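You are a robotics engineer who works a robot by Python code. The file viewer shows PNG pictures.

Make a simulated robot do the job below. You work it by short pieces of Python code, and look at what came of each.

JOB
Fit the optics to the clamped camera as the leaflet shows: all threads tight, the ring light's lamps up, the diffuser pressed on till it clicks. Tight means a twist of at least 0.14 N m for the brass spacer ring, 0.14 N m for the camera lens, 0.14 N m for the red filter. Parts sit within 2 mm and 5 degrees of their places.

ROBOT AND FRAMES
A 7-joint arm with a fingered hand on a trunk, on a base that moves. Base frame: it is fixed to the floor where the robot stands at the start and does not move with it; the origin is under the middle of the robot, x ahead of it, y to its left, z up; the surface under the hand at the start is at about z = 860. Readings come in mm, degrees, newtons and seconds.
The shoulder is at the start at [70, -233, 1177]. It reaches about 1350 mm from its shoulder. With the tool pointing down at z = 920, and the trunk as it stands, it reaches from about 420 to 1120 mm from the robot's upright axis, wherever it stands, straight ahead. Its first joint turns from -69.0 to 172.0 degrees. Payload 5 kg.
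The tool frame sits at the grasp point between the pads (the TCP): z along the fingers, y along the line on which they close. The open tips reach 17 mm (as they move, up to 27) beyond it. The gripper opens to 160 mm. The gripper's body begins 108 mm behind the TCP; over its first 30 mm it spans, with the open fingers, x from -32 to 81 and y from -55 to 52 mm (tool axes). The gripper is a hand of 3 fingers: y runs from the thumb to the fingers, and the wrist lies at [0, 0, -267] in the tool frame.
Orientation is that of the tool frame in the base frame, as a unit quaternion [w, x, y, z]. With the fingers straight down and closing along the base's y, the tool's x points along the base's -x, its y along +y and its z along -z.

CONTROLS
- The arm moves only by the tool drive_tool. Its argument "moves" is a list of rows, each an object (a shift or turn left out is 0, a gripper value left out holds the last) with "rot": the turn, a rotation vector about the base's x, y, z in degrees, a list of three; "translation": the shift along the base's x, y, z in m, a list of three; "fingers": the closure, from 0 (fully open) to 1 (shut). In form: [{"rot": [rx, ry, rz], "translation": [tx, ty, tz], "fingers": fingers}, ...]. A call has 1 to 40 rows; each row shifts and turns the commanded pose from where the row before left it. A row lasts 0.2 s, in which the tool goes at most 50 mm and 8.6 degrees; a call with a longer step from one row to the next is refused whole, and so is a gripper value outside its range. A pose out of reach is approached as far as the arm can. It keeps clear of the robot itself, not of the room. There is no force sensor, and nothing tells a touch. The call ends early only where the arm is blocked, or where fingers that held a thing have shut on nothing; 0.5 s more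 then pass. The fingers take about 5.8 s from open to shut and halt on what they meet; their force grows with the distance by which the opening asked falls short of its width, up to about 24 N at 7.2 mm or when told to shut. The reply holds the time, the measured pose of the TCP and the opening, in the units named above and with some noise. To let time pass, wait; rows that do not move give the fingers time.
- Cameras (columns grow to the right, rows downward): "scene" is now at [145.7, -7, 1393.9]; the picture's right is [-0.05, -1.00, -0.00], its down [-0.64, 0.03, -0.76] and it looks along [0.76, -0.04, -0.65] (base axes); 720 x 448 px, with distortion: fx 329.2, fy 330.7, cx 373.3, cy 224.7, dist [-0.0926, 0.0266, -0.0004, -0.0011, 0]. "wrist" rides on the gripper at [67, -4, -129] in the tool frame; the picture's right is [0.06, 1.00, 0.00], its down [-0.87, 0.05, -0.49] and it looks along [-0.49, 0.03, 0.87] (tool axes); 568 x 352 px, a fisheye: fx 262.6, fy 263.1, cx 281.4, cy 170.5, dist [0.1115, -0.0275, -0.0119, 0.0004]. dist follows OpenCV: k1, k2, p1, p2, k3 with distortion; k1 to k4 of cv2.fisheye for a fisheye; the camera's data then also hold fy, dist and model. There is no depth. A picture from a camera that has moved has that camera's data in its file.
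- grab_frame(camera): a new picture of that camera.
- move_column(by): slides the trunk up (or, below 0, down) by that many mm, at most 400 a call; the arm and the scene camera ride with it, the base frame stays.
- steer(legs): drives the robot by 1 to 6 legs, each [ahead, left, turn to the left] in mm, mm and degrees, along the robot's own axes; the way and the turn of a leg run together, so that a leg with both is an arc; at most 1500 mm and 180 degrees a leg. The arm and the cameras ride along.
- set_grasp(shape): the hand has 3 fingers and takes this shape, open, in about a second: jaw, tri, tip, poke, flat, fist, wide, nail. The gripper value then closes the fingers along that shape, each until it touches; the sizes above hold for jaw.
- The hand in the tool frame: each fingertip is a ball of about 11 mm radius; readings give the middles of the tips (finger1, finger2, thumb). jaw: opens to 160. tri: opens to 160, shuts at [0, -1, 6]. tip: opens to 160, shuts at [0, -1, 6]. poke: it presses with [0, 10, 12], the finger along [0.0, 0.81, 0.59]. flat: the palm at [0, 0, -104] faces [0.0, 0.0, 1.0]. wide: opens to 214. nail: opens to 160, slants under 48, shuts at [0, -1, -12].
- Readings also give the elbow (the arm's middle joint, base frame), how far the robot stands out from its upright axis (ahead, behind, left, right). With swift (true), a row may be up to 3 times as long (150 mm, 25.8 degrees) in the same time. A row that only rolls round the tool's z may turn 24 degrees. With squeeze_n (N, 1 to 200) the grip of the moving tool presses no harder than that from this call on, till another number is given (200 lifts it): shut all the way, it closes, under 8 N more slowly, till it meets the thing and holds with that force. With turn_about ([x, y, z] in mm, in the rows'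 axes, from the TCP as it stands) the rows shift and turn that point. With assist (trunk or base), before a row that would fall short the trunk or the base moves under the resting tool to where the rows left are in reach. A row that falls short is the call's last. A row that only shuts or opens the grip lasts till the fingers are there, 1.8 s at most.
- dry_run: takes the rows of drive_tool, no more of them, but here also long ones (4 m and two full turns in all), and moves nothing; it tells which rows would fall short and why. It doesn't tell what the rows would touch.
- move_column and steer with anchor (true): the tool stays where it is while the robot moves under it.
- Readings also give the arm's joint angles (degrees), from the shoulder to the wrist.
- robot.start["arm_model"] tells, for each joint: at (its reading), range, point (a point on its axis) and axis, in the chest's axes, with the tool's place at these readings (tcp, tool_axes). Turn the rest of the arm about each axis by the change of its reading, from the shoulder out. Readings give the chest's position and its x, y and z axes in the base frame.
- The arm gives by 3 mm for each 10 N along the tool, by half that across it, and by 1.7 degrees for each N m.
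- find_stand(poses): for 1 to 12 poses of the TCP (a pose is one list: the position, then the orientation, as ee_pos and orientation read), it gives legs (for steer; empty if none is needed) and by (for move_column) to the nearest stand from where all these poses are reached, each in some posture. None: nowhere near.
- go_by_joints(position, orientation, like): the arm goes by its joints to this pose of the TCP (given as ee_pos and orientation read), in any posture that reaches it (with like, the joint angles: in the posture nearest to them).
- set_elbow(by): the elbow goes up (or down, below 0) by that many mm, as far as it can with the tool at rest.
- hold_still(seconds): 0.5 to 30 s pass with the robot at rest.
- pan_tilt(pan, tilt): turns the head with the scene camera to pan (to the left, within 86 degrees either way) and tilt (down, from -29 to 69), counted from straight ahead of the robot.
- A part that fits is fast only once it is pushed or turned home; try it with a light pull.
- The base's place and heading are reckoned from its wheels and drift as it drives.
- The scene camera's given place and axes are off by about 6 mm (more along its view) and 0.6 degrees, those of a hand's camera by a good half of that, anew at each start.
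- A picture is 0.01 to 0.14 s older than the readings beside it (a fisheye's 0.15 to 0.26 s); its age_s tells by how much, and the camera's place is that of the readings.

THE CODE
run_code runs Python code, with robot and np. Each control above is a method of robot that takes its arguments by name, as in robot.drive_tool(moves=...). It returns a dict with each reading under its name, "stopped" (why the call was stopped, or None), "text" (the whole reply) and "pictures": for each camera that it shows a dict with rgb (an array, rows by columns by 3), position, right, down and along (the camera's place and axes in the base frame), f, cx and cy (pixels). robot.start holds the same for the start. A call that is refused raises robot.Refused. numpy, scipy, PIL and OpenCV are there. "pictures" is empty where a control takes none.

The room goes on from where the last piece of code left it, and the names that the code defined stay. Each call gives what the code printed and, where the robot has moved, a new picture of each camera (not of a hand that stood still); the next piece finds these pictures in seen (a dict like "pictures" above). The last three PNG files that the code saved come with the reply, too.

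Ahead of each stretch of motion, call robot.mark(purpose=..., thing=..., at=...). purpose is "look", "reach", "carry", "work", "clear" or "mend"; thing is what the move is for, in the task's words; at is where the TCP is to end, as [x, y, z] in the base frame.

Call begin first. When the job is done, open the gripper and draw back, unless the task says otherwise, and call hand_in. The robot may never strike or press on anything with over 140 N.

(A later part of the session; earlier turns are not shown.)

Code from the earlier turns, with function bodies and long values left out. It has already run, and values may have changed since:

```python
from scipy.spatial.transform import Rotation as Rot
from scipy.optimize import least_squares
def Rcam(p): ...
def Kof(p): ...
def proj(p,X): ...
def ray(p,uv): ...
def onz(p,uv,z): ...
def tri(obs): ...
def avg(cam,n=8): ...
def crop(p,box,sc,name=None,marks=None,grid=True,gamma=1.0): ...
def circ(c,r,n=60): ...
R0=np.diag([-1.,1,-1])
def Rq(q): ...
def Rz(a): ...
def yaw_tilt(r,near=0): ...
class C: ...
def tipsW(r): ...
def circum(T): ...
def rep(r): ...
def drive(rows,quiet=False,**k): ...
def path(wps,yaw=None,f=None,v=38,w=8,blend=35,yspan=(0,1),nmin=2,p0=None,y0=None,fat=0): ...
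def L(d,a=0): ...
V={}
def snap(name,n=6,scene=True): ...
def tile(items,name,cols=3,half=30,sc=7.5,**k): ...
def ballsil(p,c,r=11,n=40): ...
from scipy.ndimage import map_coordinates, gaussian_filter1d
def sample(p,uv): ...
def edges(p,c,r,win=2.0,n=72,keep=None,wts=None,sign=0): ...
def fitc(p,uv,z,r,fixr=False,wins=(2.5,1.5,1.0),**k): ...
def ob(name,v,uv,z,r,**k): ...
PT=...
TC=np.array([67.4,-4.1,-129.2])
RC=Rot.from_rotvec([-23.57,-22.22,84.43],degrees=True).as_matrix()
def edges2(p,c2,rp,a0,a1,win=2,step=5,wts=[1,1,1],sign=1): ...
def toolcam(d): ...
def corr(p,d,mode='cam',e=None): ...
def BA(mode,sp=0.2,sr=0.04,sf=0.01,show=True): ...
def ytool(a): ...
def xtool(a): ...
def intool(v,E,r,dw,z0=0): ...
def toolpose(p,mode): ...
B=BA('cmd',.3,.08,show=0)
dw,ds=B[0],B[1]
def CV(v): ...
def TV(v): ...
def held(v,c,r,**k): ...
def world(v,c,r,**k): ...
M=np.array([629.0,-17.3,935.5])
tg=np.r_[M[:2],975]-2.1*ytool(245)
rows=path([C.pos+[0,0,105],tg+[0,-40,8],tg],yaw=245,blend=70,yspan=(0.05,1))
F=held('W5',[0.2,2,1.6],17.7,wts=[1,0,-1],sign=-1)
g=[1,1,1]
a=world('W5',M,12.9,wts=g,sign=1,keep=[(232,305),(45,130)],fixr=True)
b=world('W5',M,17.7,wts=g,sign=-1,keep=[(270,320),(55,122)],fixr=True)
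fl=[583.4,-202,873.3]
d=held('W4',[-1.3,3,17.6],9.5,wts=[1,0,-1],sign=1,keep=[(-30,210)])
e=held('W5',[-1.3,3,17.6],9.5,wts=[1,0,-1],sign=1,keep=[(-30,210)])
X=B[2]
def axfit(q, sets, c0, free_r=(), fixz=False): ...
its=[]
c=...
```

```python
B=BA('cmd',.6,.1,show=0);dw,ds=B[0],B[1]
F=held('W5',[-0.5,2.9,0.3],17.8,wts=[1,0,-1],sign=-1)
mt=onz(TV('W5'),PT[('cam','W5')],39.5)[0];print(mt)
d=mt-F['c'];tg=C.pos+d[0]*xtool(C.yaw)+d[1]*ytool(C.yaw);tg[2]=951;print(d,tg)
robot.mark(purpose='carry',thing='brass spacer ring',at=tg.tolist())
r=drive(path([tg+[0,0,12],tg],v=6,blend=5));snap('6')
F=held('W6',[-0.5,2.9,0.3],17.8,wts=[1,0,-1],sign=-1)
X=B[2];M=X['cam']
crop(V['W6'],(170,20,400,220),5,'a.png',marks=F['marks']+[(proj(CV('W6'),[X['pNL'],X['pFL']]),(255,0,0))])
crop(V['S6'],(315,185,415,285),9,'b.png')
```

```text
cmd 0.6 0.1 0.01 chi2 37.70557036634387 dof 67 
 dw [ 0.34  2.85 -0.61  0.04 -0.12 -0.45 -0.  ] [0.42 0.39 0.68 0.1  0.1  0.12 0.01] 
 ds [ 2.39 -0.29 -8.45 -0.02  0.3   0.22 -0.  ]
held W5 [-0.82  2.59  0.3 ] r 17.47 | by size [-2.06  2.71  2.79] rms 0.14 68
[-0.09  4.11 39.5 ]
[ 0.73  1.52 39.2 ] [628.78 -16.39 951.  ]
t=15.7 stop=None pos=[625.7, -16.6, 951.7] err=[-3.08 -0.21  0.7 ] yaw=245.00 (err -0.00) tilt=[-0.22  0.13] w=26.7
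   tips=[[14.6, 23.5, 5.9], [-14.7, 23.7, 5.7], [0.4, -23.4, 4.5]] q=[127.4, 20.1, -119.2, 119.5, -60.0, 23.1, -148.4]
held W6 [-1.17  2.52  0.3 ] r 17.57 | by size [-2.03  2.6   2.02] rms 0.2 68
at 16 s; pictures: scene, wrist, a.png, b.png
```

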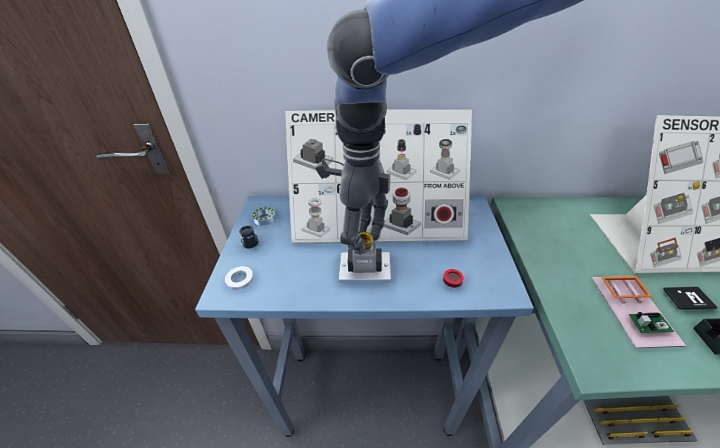

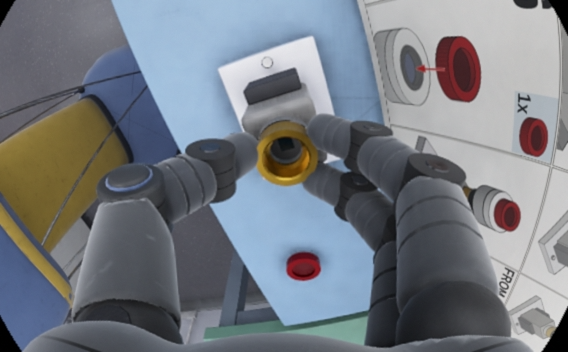

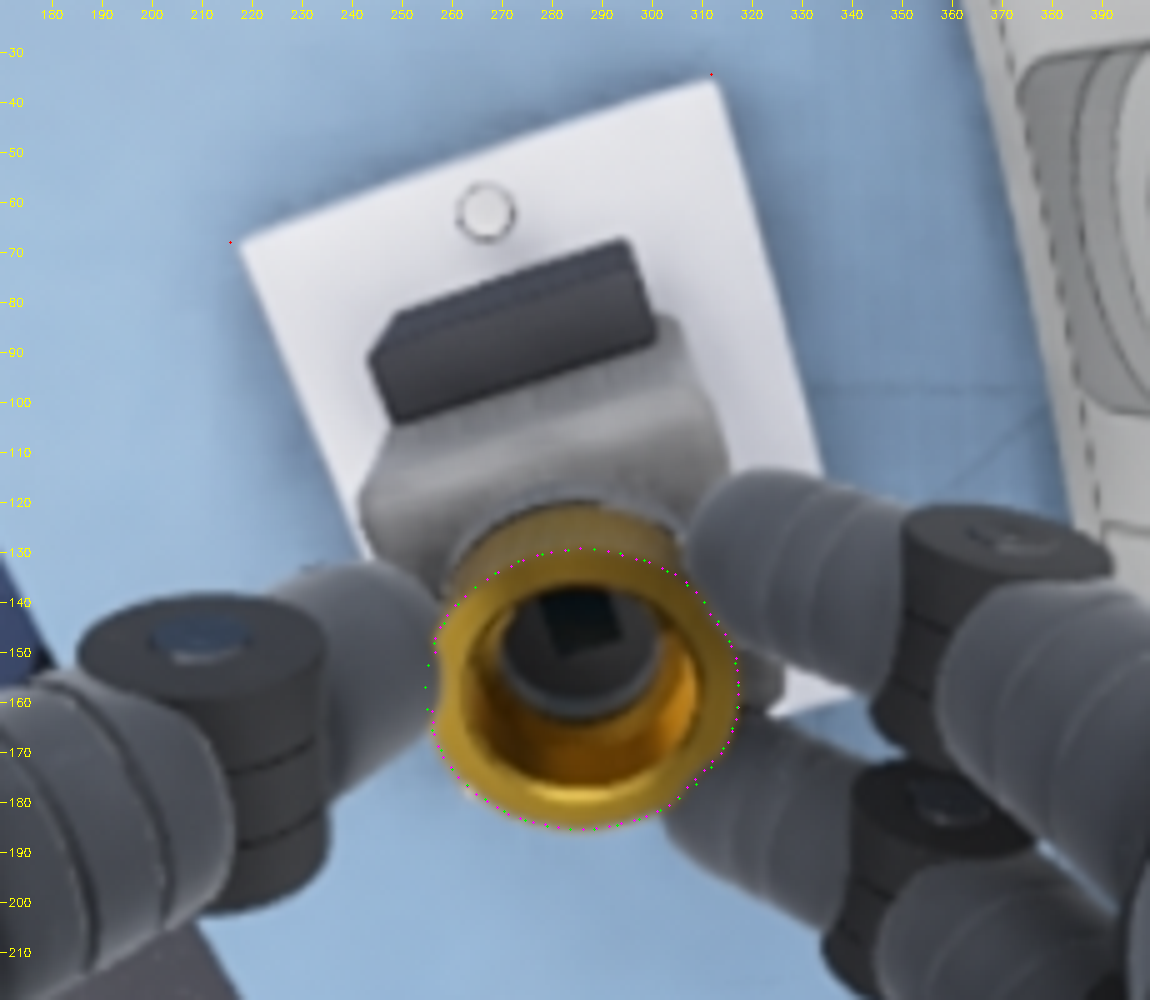

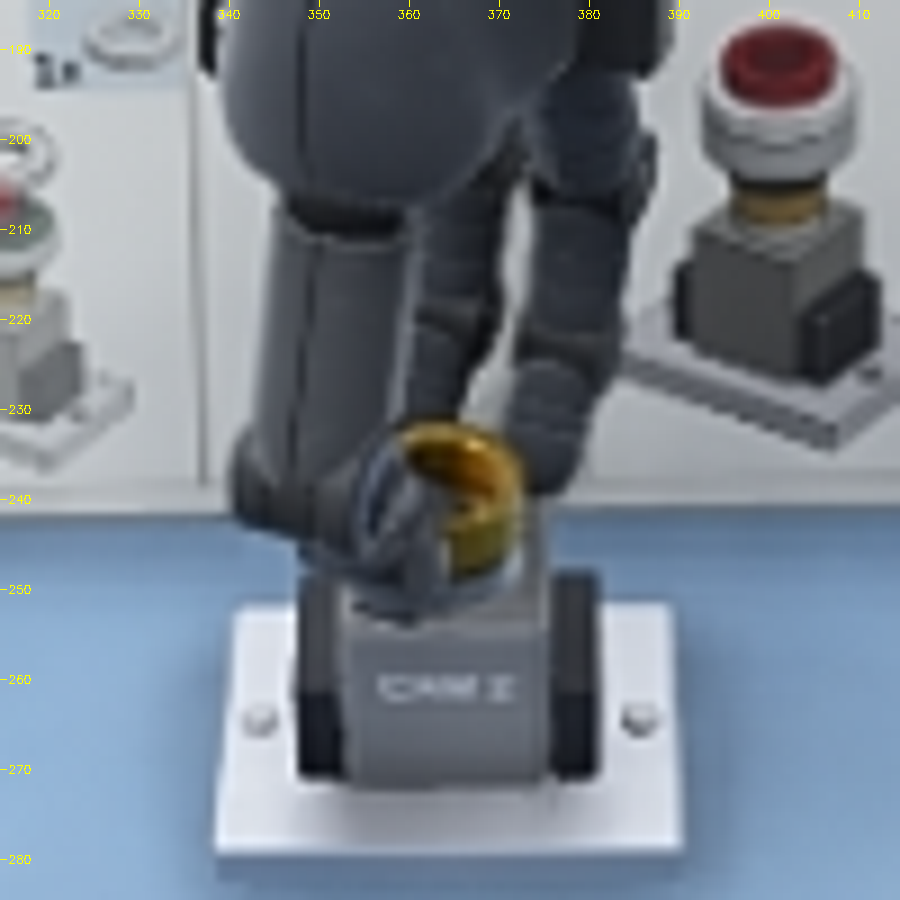

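```python
def twistrows(ang,dz=0,step=8,dz0=0,dxy=(0,0)):
    n=int(np.ceil(abs(ang)/step))
    rows=[{'rot':[0,0,ang/n],'translation':[dxy[0]/n/1000,dxy[1]/n/1000,dz/n/1000]} for i in range(n)]
    rows[0]['translation'][2]+=dz0/1000
    return rows
def about(c): return (c[0]*xtool(C.yaw)+c[1]*ytool(C.yaw)).tolist()
for rows in (twistrows(-60,0,15),twistrows(-60,-1,15)):
    for k in ({},{'turn_about':about([-0.3,2.5])}):
        try: print(robot.dry_run(moves=rows,**k)['text'][:60])
        except Exception as ex: print('ex',ex)
def state(v):
    p=V[v];t,Rc=toolpose(p,'cam');Mx=Rc@R0.T;y=np.degrees(np.arctan2(Mx[1,0]-Mx[0,1],Mx[0,0]+Mx[1,1]))
    print('   cmd',p['cmd'][0],round(p['cmd'][1],1),'cam-err',t-p['cmd'][0],'cam yaw err',round((y-p['cmd'][1]+180)%360-180,2),'tilt',np.degrees(Rc[:2,2]))
state('W5');state('W6')
robot.mark(purpose='work',thing='brass spacer ring',at=[629,-17,949])
its=[]
for i in range(2):
    r=drive(twistrows(-80,-0.3,dz0=-1.0 if i==0 else 0),turn_about=about([-0.3,2.5]));v='7%d'%i;snap(v);state('W'+v)
    F=held('W'+v,[-0.5,2.9,0.3],17.8,wts=[1,0,-1],sign=-1);its+=[('W'+v,286,135,F['marks'])]
tile(its,'a.png',cols=2,half=75,sc=4.5)
tile([('S6',363,243),('S70',363,243),('S71',363,243)],'b.png',half=22,sc=10)
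```

```text
every row is in reach
fingertips at the last pose, as now be
every row is in reach
fingertips at the last pose, as now be
every row is in reach
fingertips at the last pose, as now be
every row is in reach
fingertips at the last pose, as now be
   cmd [627.1  -16.41 975.  ] 245.0 cam-err [-3.36  0.22  2.82] cam yaw err 0.2 tilt [0.17 0.01]
   cmd [628.78 -16.39 951.  ] 245.0 cam-err [-2.67  0.1   3.06] cam yaw err 0.14 tilt [-0.12  0.17]
t=18.0 stop=None pos=[630.3, -14.7, 952.1] err=[-1.56  0.68  2.4 ] yaw=164.94 (err -0.06) tilt=[ 0.11 -0.02] w=27.2
   tips=[[14.6, 23.5, 5.9], [-15.1, 24.0, 5.3], [-0.8, -23.2, 4.2]] q=[122.9, 21.7, -113.5, 118.8, -66.5, 21.3, -69.7]
   cmd [631.86 -15.38 949.7 ] 165.0 cam-err [-2.63  0.98  2.66] cam yaw err 0.09 tilt [ 0.27 -0.13]
held W70 [-1.12  3.05  0.3 ] r 17.77 | by size [-1.23  3.06  0.51] rms 0.12 67
t=20.3 stop=None pos=[631.9, -16.9, 950.7] err=[-1.48  1.34  1.3 ] yaw=84.89 (err -0.11) tilt=[-0.01 -0.16] w=27.3
   tips=[[14.6, 23.5, 5.9], [-15.0, 23.6, 6.1], [-0.8, -23.2, 4.2]] q=[120.2, 22.8, -110.2, 118.4, -70.3, 20.4, 9.2]
   cmd [633.38 -18.24 949.4 ] 85.0 cam-err [-0.96 -0.04  3.1 ] cam yaw err -0.04 tilt [-0.01 -0.17]
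held W71 [-0.89  2.82  0.3 ] r 17.79 | by size [-0.96  2.82  0.42] rms 0.12 67
at 20 s; pictures: scene, wrist, a.png, b.png
```

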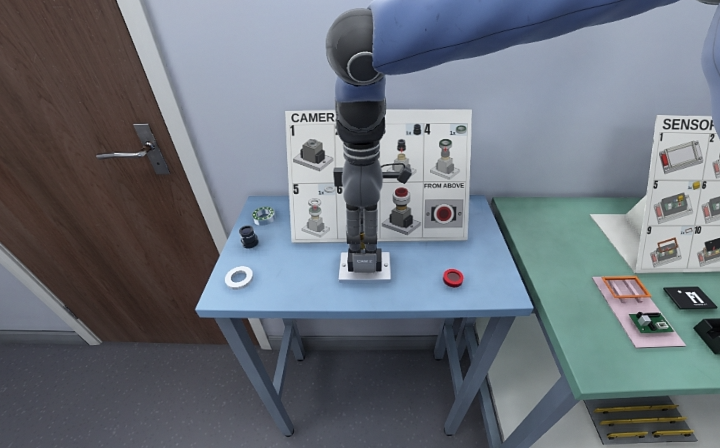

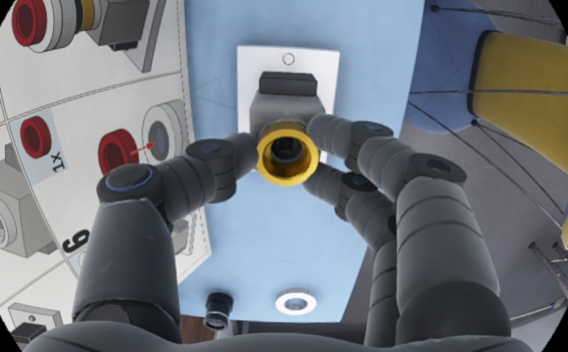

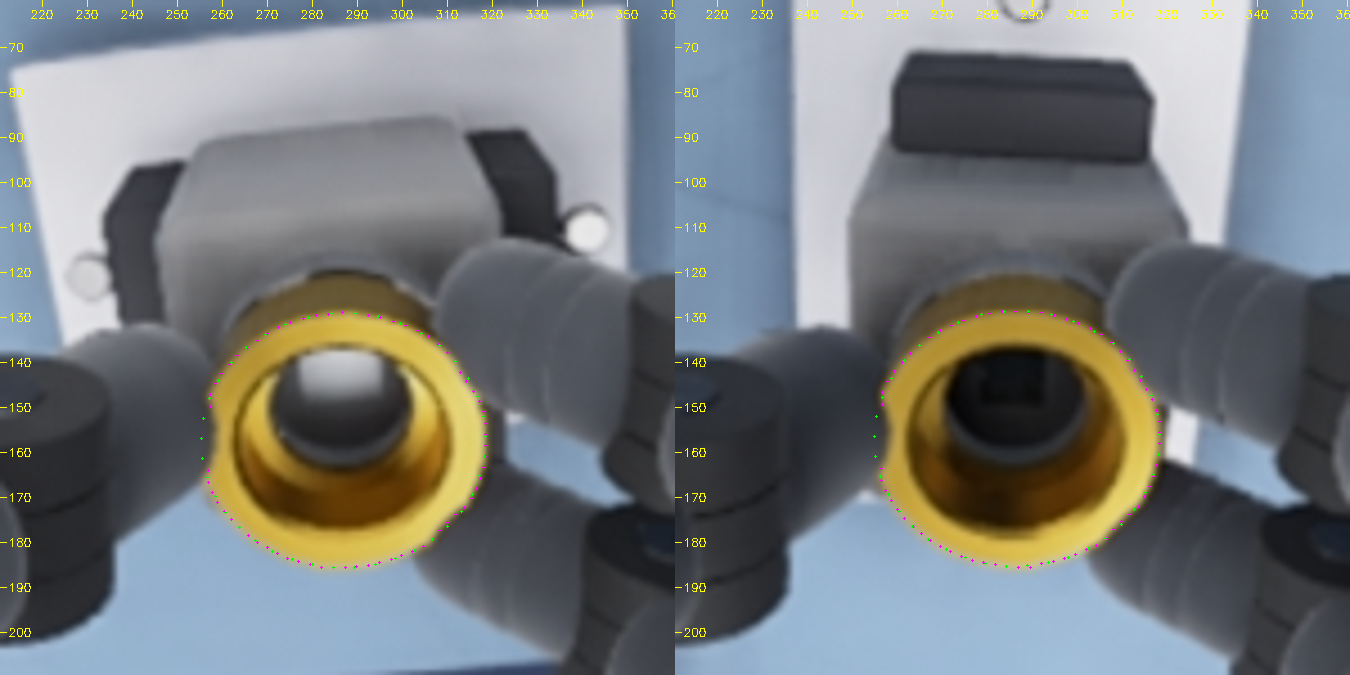

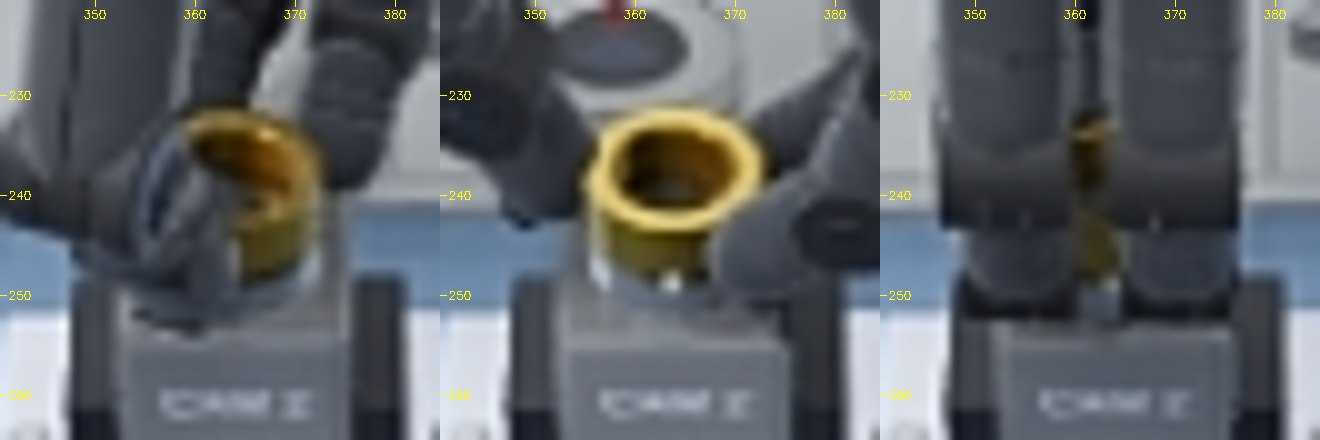

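```python
def axisz(v,z,r_,**k):
    q=CV(v);F=fitc(q,proj(q,[M[0],M[1],z])[0],z,r_,**k);d=ray(q,F['uv'])[0];t=((M[:2]-q['position'][:2])@d[:2])/(d[:2]@d[:2]);P=q['position']+t*d
    print('axis height',v,P,'r',round(F['r'],2),round(F['rms'],2));F['P']=P;F['marks']=[(F['E'],(255,0,255))];return F
for v in('S0','S2','S3','S4'): axisz(v,935.5,17.7,wts=g,sign=-1)
axisz('S70',950,17.8,wts=[1,0,0],sign=-1)
# plate model and edge tracker
PL=np.array([X[k] for k in('pNR','pFR','pFL','pNL')]);print(PL,PL.mean(0),np.linalg.norm(PL-np.roll(PL,1,0),axis=1))
def lineedges(q,A,Bp,inside,n=40,win=3):
    t=np.linspace(0.04,0.96,n);P=A+np.outer(t,Bp-A);U=proj(q,P);T=np.gradient(U,axis=0);N=np.c_[T[:,1],-T[:,0]];N/=np.linalg.norm(N,axis=1)[:,None]
    N*=np.sign(((U-proj(q,inside))*N).sum(1))[:,None]
    s_=np.arange(-win-3,win+3.01,.1);Q=U[:,None]+s_[None,:,None]*N[:,None];I=sample(q,Q)
    G=-gaussian_filter1d(I[...,0],5,axis=1,order=1,mode='nearest')*10;j=G[:,30:-30].argmax(1)+30;i=np.arange(n)
    a,b=I[i,j-25],I[i,j+25]
    ok=(G[i,j]>12)&(b[:,2]>b[:,0]*1.2)&(b[:,2]>120)&(a[:,2]<a[:,0]*1.13)&(a[:,0]>130)&(j>30)&(j<len(s_)-31)&(U[:,1]>4)
    return Q[i,j][ok]
def plateE(v,PLx=None):
    PLx=PL if PLx is None else PLx
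    q=CV(v);return [lineedges(q,PLx[i],PLx[(i+1)%4],PLx.mean(0)) for i in range(4)]
def plateres(q,Es,PLx):
    res=[]
    for i,E in enumerate(Es):
        if len(E):
            A,Bp=PLx[i],PLx[(i+1)%4];t=(Bp-A)[:2]/np.linalg.norm(Bp-A);P=onz(q,E,A[2])-A;res.append(P[:,0]*t[1]-P[:,1]*t[0])
    return np.concatenate(res)
def mkplate(x): return np.c_[(np.array([[-1,-1],[1,-1],[1,1],[-1,1]])*x[4:6]/2)@Rz(x[3])[:2,:2].T+x[:2],np.ones(4)*x[2]]
vs=['W0','W1','W5','W6','W70','W71'];EE={v:plateE(v) for v in vs};print({v:[len(e) for e in EE[v]] for v in vs})
def f(x):
    P=mkplate(x[:6]);d=dw.copy();d[:6]+=x[6:12];e=x[12:].reshape(-1,6)
    return np.concatenate([plateres(corr(V[v],d,'cmd',e[i]),EE[v],P)/0.4 for i,v in enumerate(vs)]+[(e/[.7,.7,.7,.12,.12,.12]).ravel(),x[6:12]/[.45,.45,.7,.1,.1,.12]])
o=least_squares(f,np.r_[630,-18,870.4,-3.3,80,110,np.zeros(6+6*len(vs))],loss='soft_l1');print(o.x[:12]);print(o.x[12:].reshape(-1,6))
PL=mkplate(o.x[:6])
```

```text
axis height S0 [629.89 -17.77 935.16] r 17.9 0.13
axis height S2 [629.9  -17.55 935.09] r 17.86 0.12
axis height S3 [629.89 -17.83 935.02] r 17.85 0.12
axis height S4 [629.89 -17.74 935.1 ] r 17.9 0.11
axis height S70 [629.9  -17.72 951.48] r 17.92 0.13
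[[587.71 -70.57 870.57]
 [667.27 -74.77 870.59]
 [672.68  34.95 870.57]
 [593.66  38.85 870.57]] [630.33 -17.88 870.58] [109.58  79.67 109.86  79.11]
{'W0': [35, 40, 37, 0], 'W1': [40, 40, 37, 40], 'W5': [3, 28, 40, 26], 'W6': [6, 25, 40, 20], 'W70': [26, 24, 26, 1], 'W71': [40, 27, 3, 23]}
[630.26 -18.08 868.98  -3.13  79.46 109.69  -0.2    0.09   0.12   0.02  -0.04  -0.02]
[[ 0.28  0.17 -0.17  0.06 -0.05 -0.02]
 [ 0.23 -0.44 -1.05  0.03 -0.04 -0.18]
 [-0.06 -0.03 -0.69  0.04  0.01 -0.14]
 [ 0.07 -0.1   0.43  0.06  0.03 -0.04]
 [-0.24  1.09  1.34  0.13  0.04  1.98]
 [-0.28 -0.27  0.27 -0.16  0.06  0.83]]
at 20 s; pictures: none, as the robot has not moved
```

```python
def plpts(P,n=25): return np.vstack([P[i]+np.outer(np.linspace(0,1,n),P[(i+1)%4]-P[i]) for i in range(4)])
tile([(v,283,110,[(np.vstack(EE[v]),(255,0,255)),(proj(CV(v),plpts(PL)),(0,255,0))]) for v in('W5','W6','W70','W71')],'a.png',cols=2,half=82,sc=4)
```

```text
at 20 s; pictures: a.png
```

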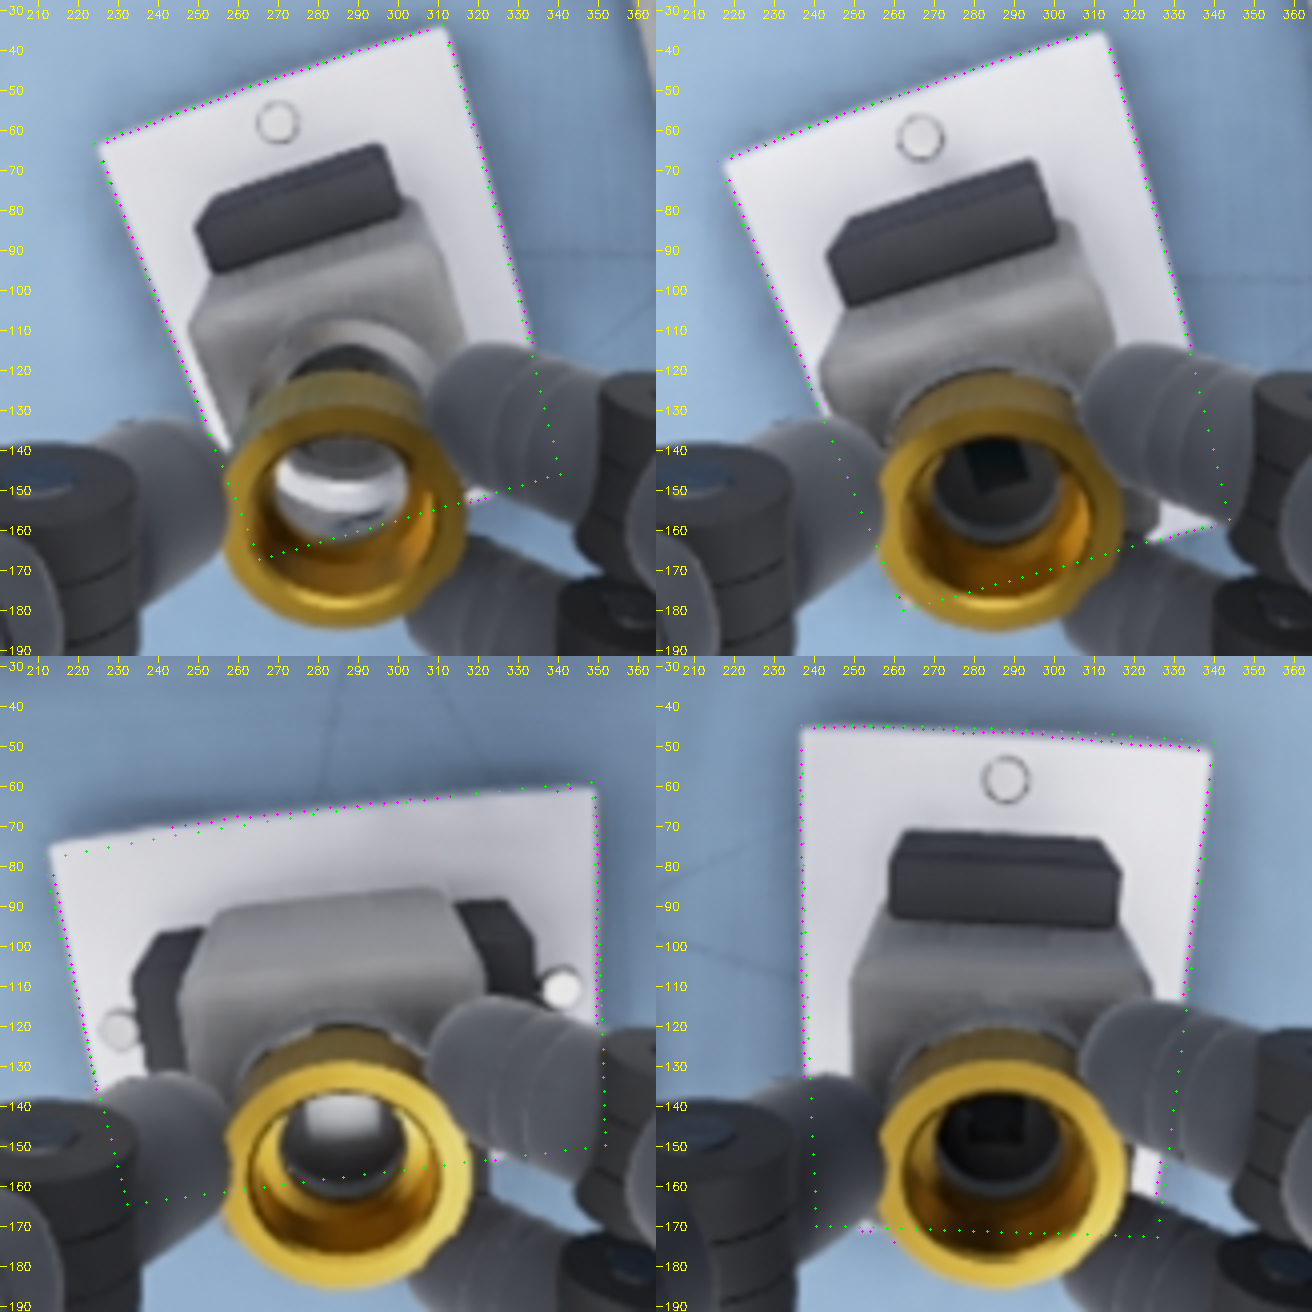

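```python
PL=mkplate(np.array([630.2,-18.0,869.6,-3.13,79.4,109.6]))
def locate(v,pr=True):
    E=plateE(v);p=V[v]
    def cam(e):
        q=dict(p);Rt=Rot.from_rotvec(e[3:],degrees=True).as_matrix()@Rz(p['cmd'][1])@R0;q['position']=p['cmd'][0]+e[:3]+Rt@TC;q['right'],q['down'],q['along']=(Rt@RC).T;return corr(q,dw)
    def f(e):
        r_=plateres(cam(e),E,PL)/0.4;r_=np.sign(r_)*np.sqrt(np.log1p(r_**2));return np.r_[r_,e/[2,2,3,.08,.08,2]]
    o=least_squares(f,np.zeros(6));p['e']=o.x;p['q']=cam(o.x)
    if pr: print('   located',v,'true-cmd',o.x,'n',[len(x) for x in E],'age',p['age_s'])
    return o.x
snap('72');print(V['W72']['r']['time_s'])
for v in('W0','W1','W5','W6','W70','W71','W72'): locate(v)
state('W72')
```

```text
20.3
   located W0 true-cmd [ 0.62  0.01  0.04  0.    0.   -0.06] n [35, 40, 37, 0] age 0.182
   located W1 true-cmd [ 0.94 -0.52 -0.9   0.04 -0.01 -0.23] n [40, 40, 36, 40] age 0.159
   located W5 true-cmd [-0.72  0.3  -0.48  0.02  0.01 -0.2 ] n [3, 28, 40, 26] age 0.174
   located W6 true-cmd [-0.54  0.23  0.8   0.04  0.02 -0.08] n [6, 25, 40, 19] age 0.173
   located W70 true-cmd [-0.9  -0.19  1.91  0.    0.    2.23] n [26, 26, 26, 1] age 0.173
   located W71 true-cmd [-1.12 -0.61  0.86 -0.02  0.01  0.94] n [40, 27, 2, 23] age 0.156
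   located W72 true-cmd [-1.13 -0.61  0.84 -0.02  0.01  0.93] n [40, 27, 2, 23] age 0.156
   cmd [633.38 -18.24 949.4 ] 85.0 cam-err [-0.96 -0.04  3.1 ] cam yaw err -0.04 tilt [-0.01 -0.17]
at 20 s; pictures: none, as the robot has not moved
```

```python
Z=[{'translation':[0,0,0]}]
its=[]
def tw(name,ang,dz,c,step=10,**k):
    r=drive(twistrows(ang,dz,step,**k)+Z,turn_about=about(c));snap(name);state('W'+name);e=locate('W'+name);print('   true z',round(C.pos[2]+e[2],2));return r
r=tw('80',-75,-0.9,[-0.3,2.5],dxy=(-0.3,0));F=held('W80',[-0.5,2.9,0.3],17.8,wts=[1,0,-1],sign=-1);its+=[('W80',286,135,F['marks'])]
axisz('S80',949,17.8,wts=[1,0,0],sign=-1)
tile(its,'a.png',cols=1,half=75,sc=5)
tile([('S70',363,243),('S80',363,243)],'b.png',cols=2,half=22,sc=10)
```

```text
t=22.3 stop=None pos=[628.1, -19.1, 951.0] err=[-2.66  1.14  2.5 ] yaw=9.87 (err -0.13) tilt=[-0.11 -0.01] w=26.6
   tips=[[14.6, 23.5, 5.9], [-15.0, 23.6, 6.1], [0.0, -24.0, 4.7]] q=[119.1, 23.5, -108.7, 118.7, -71.6, 20.0, 84.1]
   cmd [630.76 -20.24 948.5 ] 10.0 cam-err [-1.45 -1.1   4.28] cam yaw err -0.03 tilt [-0.21  0.07]
   located W80 true-cmd [-1.09  0.47  1.76  0.    0.    2.86] n [40, 0, 19, 32] age 0.173
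   true z 950.26
held W80 [-1.04  1.66  0.3 ] r 17.78 | by size [-1.11  1.66  0.45] rms 0.11 67
axis height S80 [629.9  -17.7  950.93] r 17.97 0.12
at 22 s; pictures: scene, wrist, a.png, b.png
```

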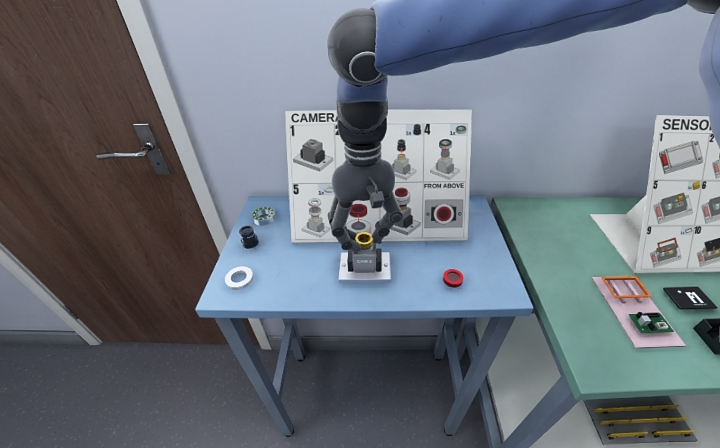

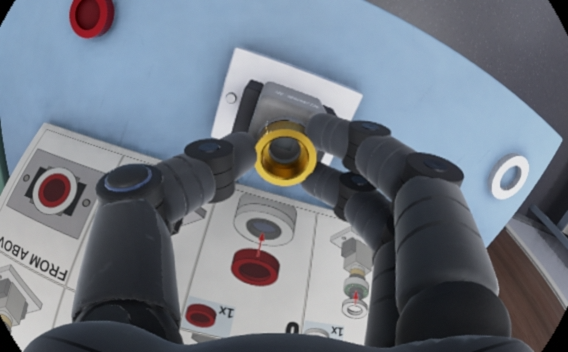

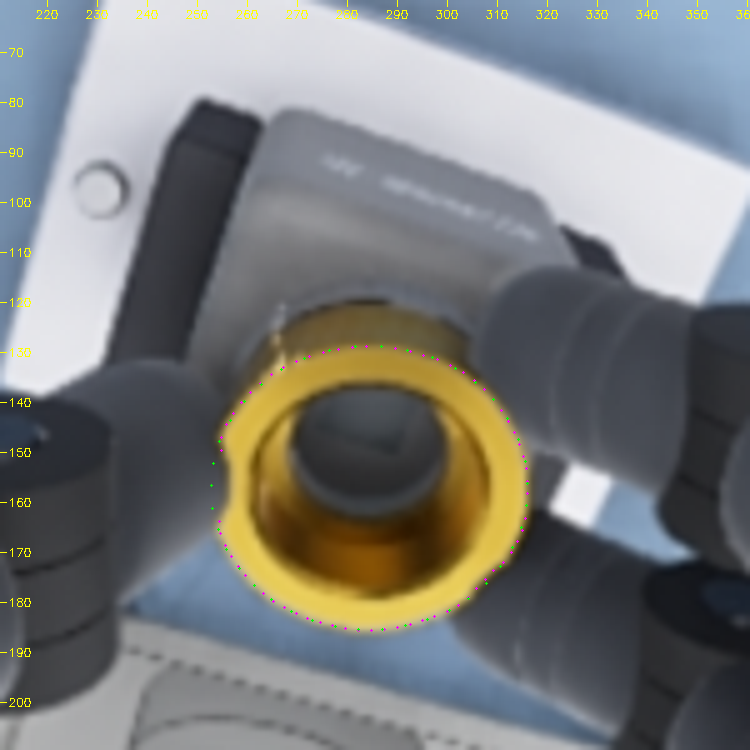

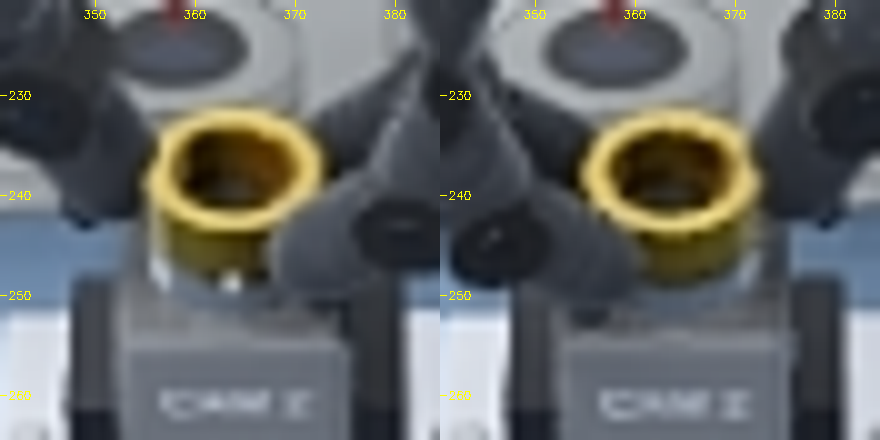

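```python
C.r=robot.hold_still(seconds=0.5);rep(C.r);snap('81');state('W81');locate('W81');F=held('W81',[-0.5,2,0.3],17.8,wts=[1,0,-1],sign=-1);axisz('S81',950,17.8,wts=[1,0,0],sign=-1)
tile([('W80',286,135),('W81',286,135)],'a.png',cols=2,half=75,sc=4.5)
```

```text
t=22.8 stop=None pos=[628.0, -19.0, 951.0] err=[-2.76  1.24  2.5 ] yaw=9.98 (err -0.02) tilt=[-0.11 -0.01] w=26.6
   tips=[[14.4, 21.8, 6.4], [-15.0, 23.6, 6.1], [0.0, -24.0, 4.7]] q=[119.1, 23.5, -108.7, 118.7, -71.6, 20.0, 84.1]
   cmd [630.76 -20.24 948.5 ] 10.0 cam-err [-1.44 -1.03  4.3 ] cam yaw err 0.02 tilt [-0.2   0.08]
   located W81 true-cmd [-1.13  0.37  1.48  0.01  0.01 -0.1 ] n [40, 0, 19, 40] age 0.183
held W81 [-1.16  1.86  0.3 ] r 17.8 | by size [-1.14  1.85  0.26] rms 0.12 67
axis height S81 [629.89 -17.75 950.87] r 17.87 0.13
at 23 s; pictures: scene, wrist, a.png
```

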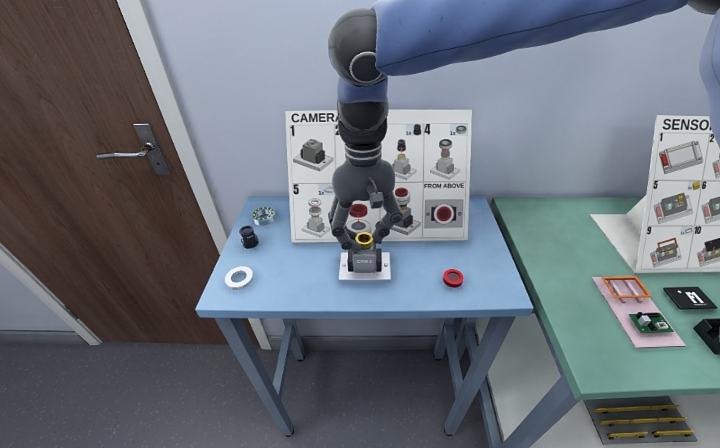

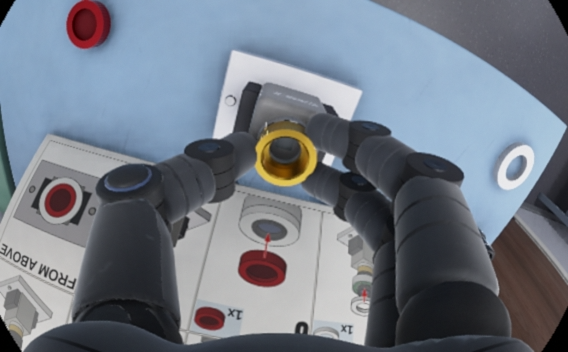

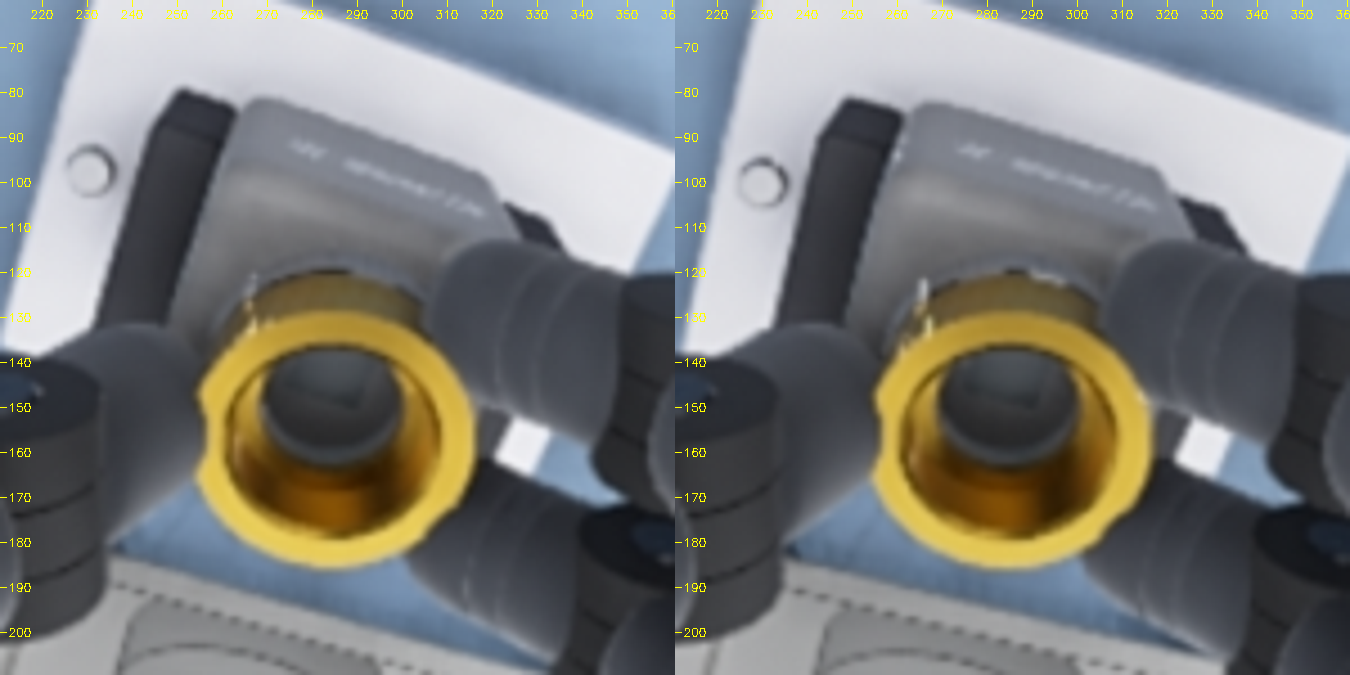

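```python
Z=[{'translation':[0,0,0]}]*3
r=tw('9',-80,-0.3,[-0.5,2.3]);F=held('W9',[-0.8,2.3,0.3],17.8,wts=[1,0,-1],sign=-1)
print(r['text'].split('\n')[8])
tile([('W81',286,135),('W9',286,135)],'a.png',cols=2,half=75,sc=4.5)
tile([('S81',363,243),('S9',363,243)],'b.png',cols=2,half=22,sc=10)
```

```text
t=25.0 stop=None pos=[626.8, -17.6, 951.1] err=[-1.72  0.6   2.9 ] yaw=-70.21 (err -0.21) tilt=[-0.09  0.07] w=26.5
   tips=[[14.4, 21.8, 6.4], [-15.0, 23.6, 6.1], [0.0, -24.0, 4.7]] q=[120.1, 22.9, -110.2, 118.9, -70.0, 20.4, 164.9]
   cmd [628.52 -18.2  948.2 ] -70.0 cam-err [-1.51 -0.21  4.48] cam yaw err -0.2 tilt [-0.03  0.1 ]
   located W9 true-cmd [-0.52  0.34  1.33  0.    0.   -0.24] n [0, 13, 40, 36] age 0.156
   true z 949.53
held W9 [-1.7   1.86  0.3 ] r 17.74 | by size [-1.92  1.88  0.73] rms 0.12 68
joints allow a turn about the tool's z of: [10.0, -340.0]
at 25 s; pictures: scene, wrist, a.png, b.png
```

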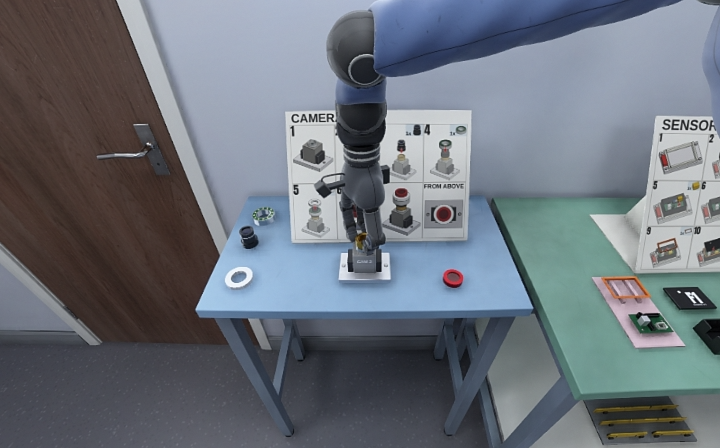

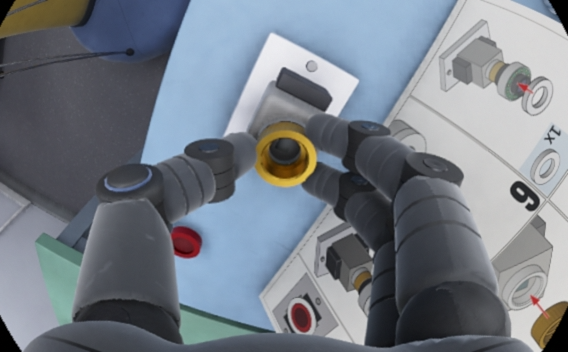

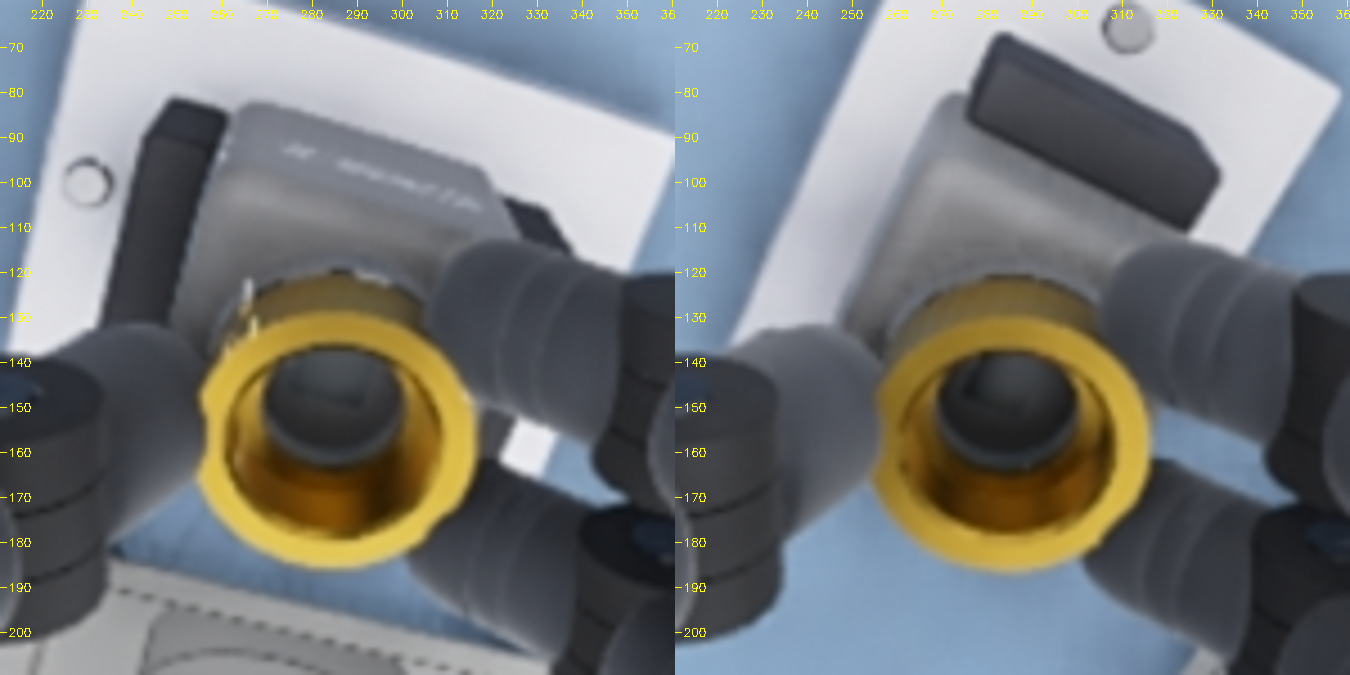

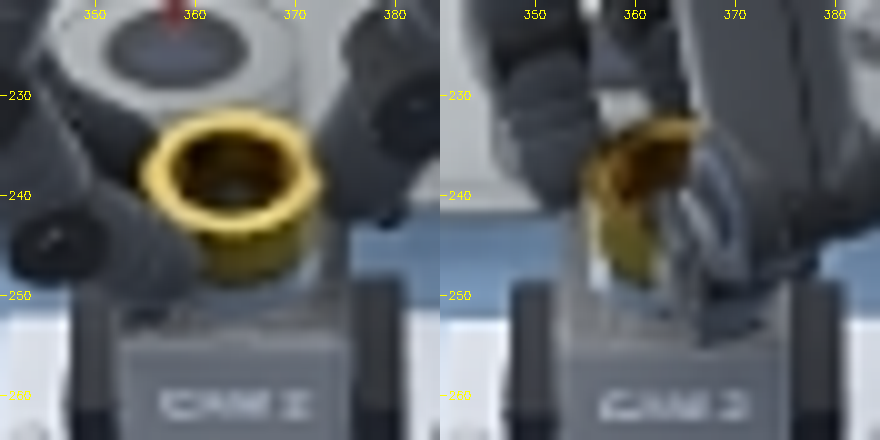

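```python
robot.mark(purpose='work',thing='brass spacer ring',at=(C.pos+[0,0,4]).tolist())
r=drive(path([C.pos+[0,0,4]])+Z);snap('10');state('W10');e=locate('W10');print(C.pos[2]+e[2]);F=held('W10',[-0.8,2.3,0.3],17.8,wts=[1,0,-1],sign=-1)
tile([('W9',286,135),('W10',286,135)],'a.png',cols=2,half=55,sc=6)
tile([('S9',363,243),('S10',363,243)],'b.png',cols=2,half=22,sc=10)
```

```text
t=26.1 stop=None pos=[625.6, -17.3, 952.2] err=[-2.92  0.9  -0.  ] yaw=-70.21 (err -0.21) tilt=[-0.25  0.04] w=26.1
   tips=[[14.4, 21.8, 6.4], [-15.0, 23.6, 6.1], [0.0, -24.0, 4.7]] q=[120.7, 22.8, -110.6, 119.0, -69.4, 20.7, 165.1]
   cmd [628.52 -18.2  952.2 ] -70.0 cam-err [-1.62 -0.67  1.56] cam yaw err -0.22 tilt [-0.12 -0.01]
   located W10 true-cmd [-0.71  0.43 -1.53 -0.    0.   -0.4 ] n [0, 13, 40, 36] age 0.155
950.6729151566104
held W10 [-1.18  1.81  0.3 ] r 17.58 | by size [-2.01  1.88  1.94] rms 0.11 67
at 26 s; pictures: scene, wrist, a.png, b.png
```

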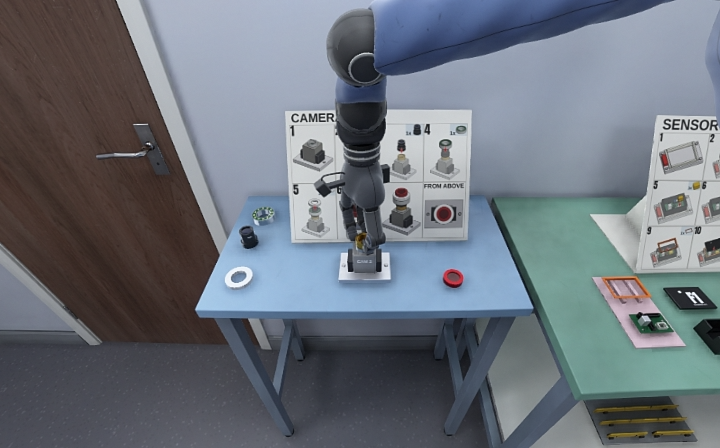

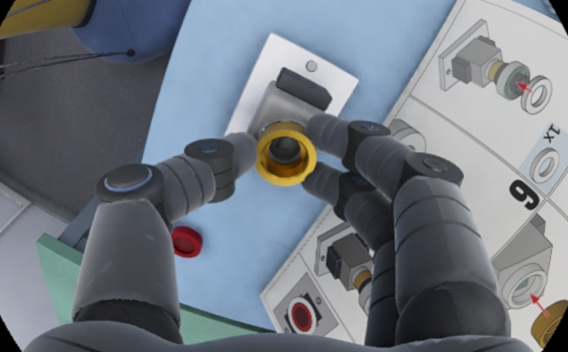

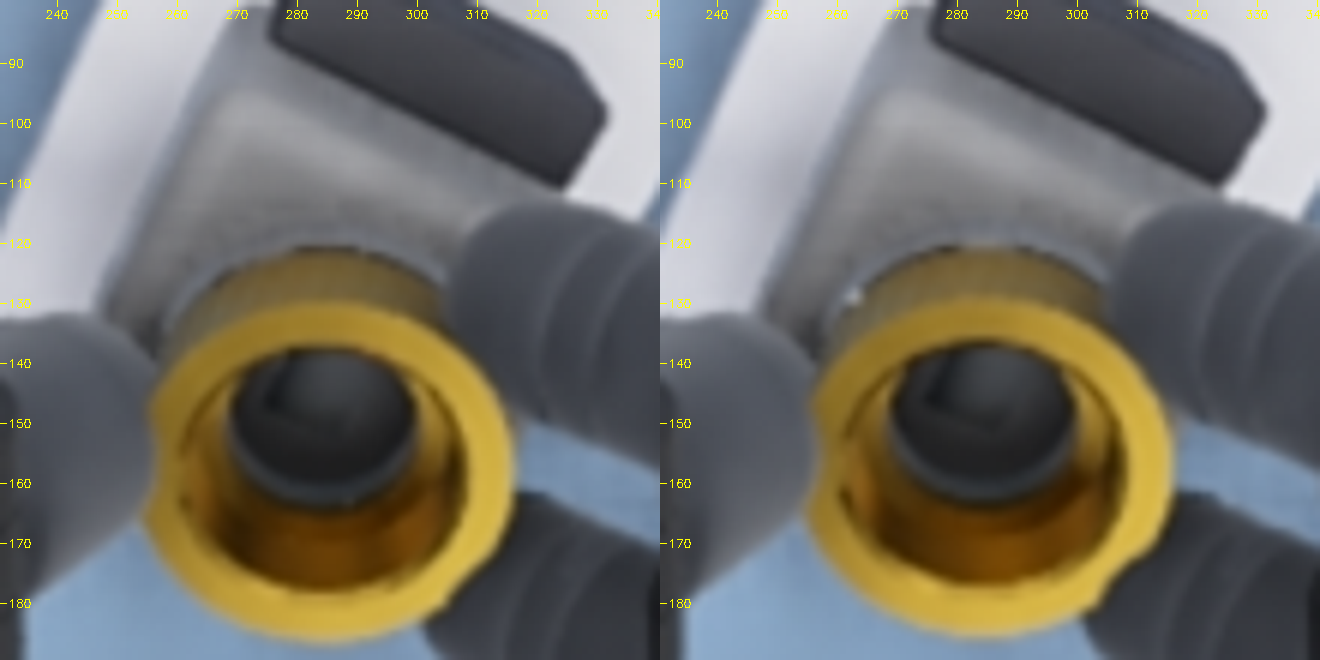

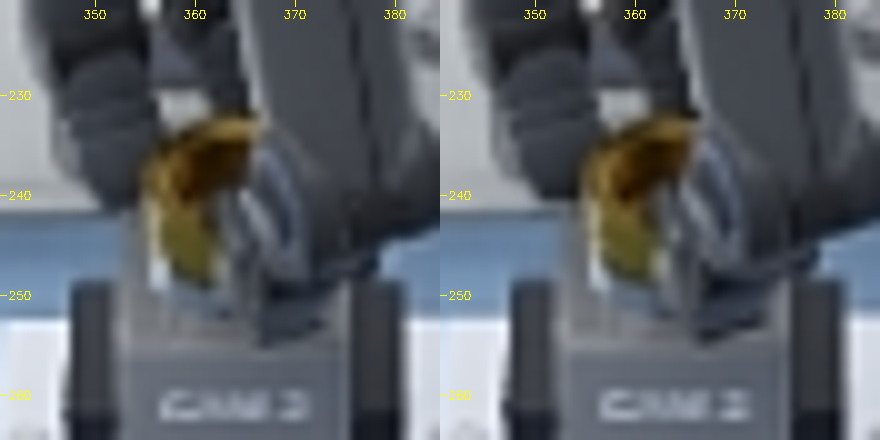

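```python
AX=np.array([630.9,-18.1])
def camyawerr():
    p=robot.grab_frame(camera='wrist')['pictures']['wrist'];Mx=Rcam(p)@RC.T@R0.T;y=np.degrees(np.arctan2(Mx[1,0]-Mx[0,1],Mx[0,0]+Mx[1,1]));return (y-C.yaw+180)%360-180
def rewind(c,z,fopen,yaw=258,sq=12,pic=None):
    P=C.pos+np.array(about(c));d=AX-P[:2]
    rows=[{'fingers':fopen}]+twistrows(yaw-C.yaw,z-C.pos[2],22,dxy=d)+[{'translation':[0,0,0]},{'fingers':1.0}]
    return drive(rows,turn_about=about(c),squeeze_n=sq)
def stroke(c,pitch,chunks,step=16,thr=0.3,name=None):
    for i,a in enumerate(chunks):
        r=drive(twistrows(-a,-pitch*a/360,step),turn_about=about(c));y=yaw_tilt(r,C.yaw)[0]-C.yaw;y2=camyawerr();print('   LAG',round(y,2),round(y2,2))
        if name: snap(name+str(i),3)
        if r['stopped'] or (y+y2)/2>thr: return True
    return False
cS=[-0.7,2.4]
robot.mark(purpose='work',thing='brass spacer ring',at=[630,-18,949])
r=rewind(cS,950,0.74);snap('11');locate('W11');F=held('W11',[-0.8,2.3,0.3],17.8,wts=[1,0,-1],sign=-1)
done=stroke(cS,1.3,[88,80,80,80],name='12');print(done)
for v in('S120','S122'):
    if v in V: axisz(v,950,17.8,wts=[1,0,0],sign=-1)
tile([(v,286,135) for v in('W11','W120','W121','W122','W123') if v in V],'a.png',cols=3,half=55,sc=4)
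```

```text
t=32.0 stop=None pos=[627.1, -15.4, 952.1] err=[-1.6   1.52  2.1 ] yaw=258.07 (err 0.07) tilt=[-0.23  0.11] w=26.3
   tips=[[14.4, 21.8, 6.4], [-15.0, 23.6, 6.1], [0.8, -25.0, 5.3]] q=[139.4, 11.5, -135.9, 120.4, -39.3, 27.2, -156.8]
   located W11 true-cmd [ 0.26  0.84  1.3   0.01 -0.   -0.21] n [4, 25, 40, 24] age 0.155
held W11 [-1.9   1.27  0.3 ] r 17.48 | by size [-3.17  1.37  2.77] rms 0.19 69
t=33.6 stop=None pos=[631.5, -15.6, 953.2] err=[-0.51  0.26  3.52] yaw=169.67 (err -0.33) tilt=[-0.33  0.15] w=25.3
   tips=[[14.4, 21.8, 6.4], [-15.1, 24.1, 6.3], [0.2, -23.5, 3.5]] q=[129.8, 18.6, -122.7, 119.2, -56.1, 24.3, -72.7]
   LAG -0.33 -0.33
t=35.2 stop=None pos=[631.3, -18.7, 953.3] err=[-2.    0.1   3.91] yaw=89.51 (err -0.49) tilt=[0.   0.16] w=25.5
   tips=[[14.4, 21.8, 6.4], [-15.1, 24.1, 6.3], [0.2, -23.5, 3.5]] q=[125.0, 21.3, -116.5, 119.0, -63.4, 22.1, 5.7]
   LAG -0.49 -0.24
t=36.6 stop=None pos=[627.0, -20.0, 951.5] err=[-3.63  0.59  2.4 ] yaw=9.52 (err -0.48) tilt=[-0.24  0.1 ] w=25.5
   tips=[[14.4, 21.8, 6.4], [-15.3, 23.9, 6.2], [-0.4, -23.7, 4.7]] q=[121.2, 22.9, -111.4, 118.9, -68.8, 20.9, 84.9]
   LAG -0.48 -0.42
t=38.0 stop=None pos=[626.6, -16.4, 950.3] err=[-1.81  1.86  1.48] yaw=-70.05 (err -0.05) tilt=[-0.09  0.07] w=25.5
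   tips=[[14.8, 20.6, 5.9], [-15.3, 23.9, 6.2], [-0.4, -23.7, 4.7]] q=[119.7, 23.1, -109.6, 118.9, -70.5, 20.2, 164.7]
   LAG -0.05 -0.01
False
axis height S120 [629.89 -17.98 950.59] r 17.79 0.14
axis height S122 [629.9  -17.72 950.29] r 17.86 0.12
at 38 s; pictures: scene, wrist, a.png
```

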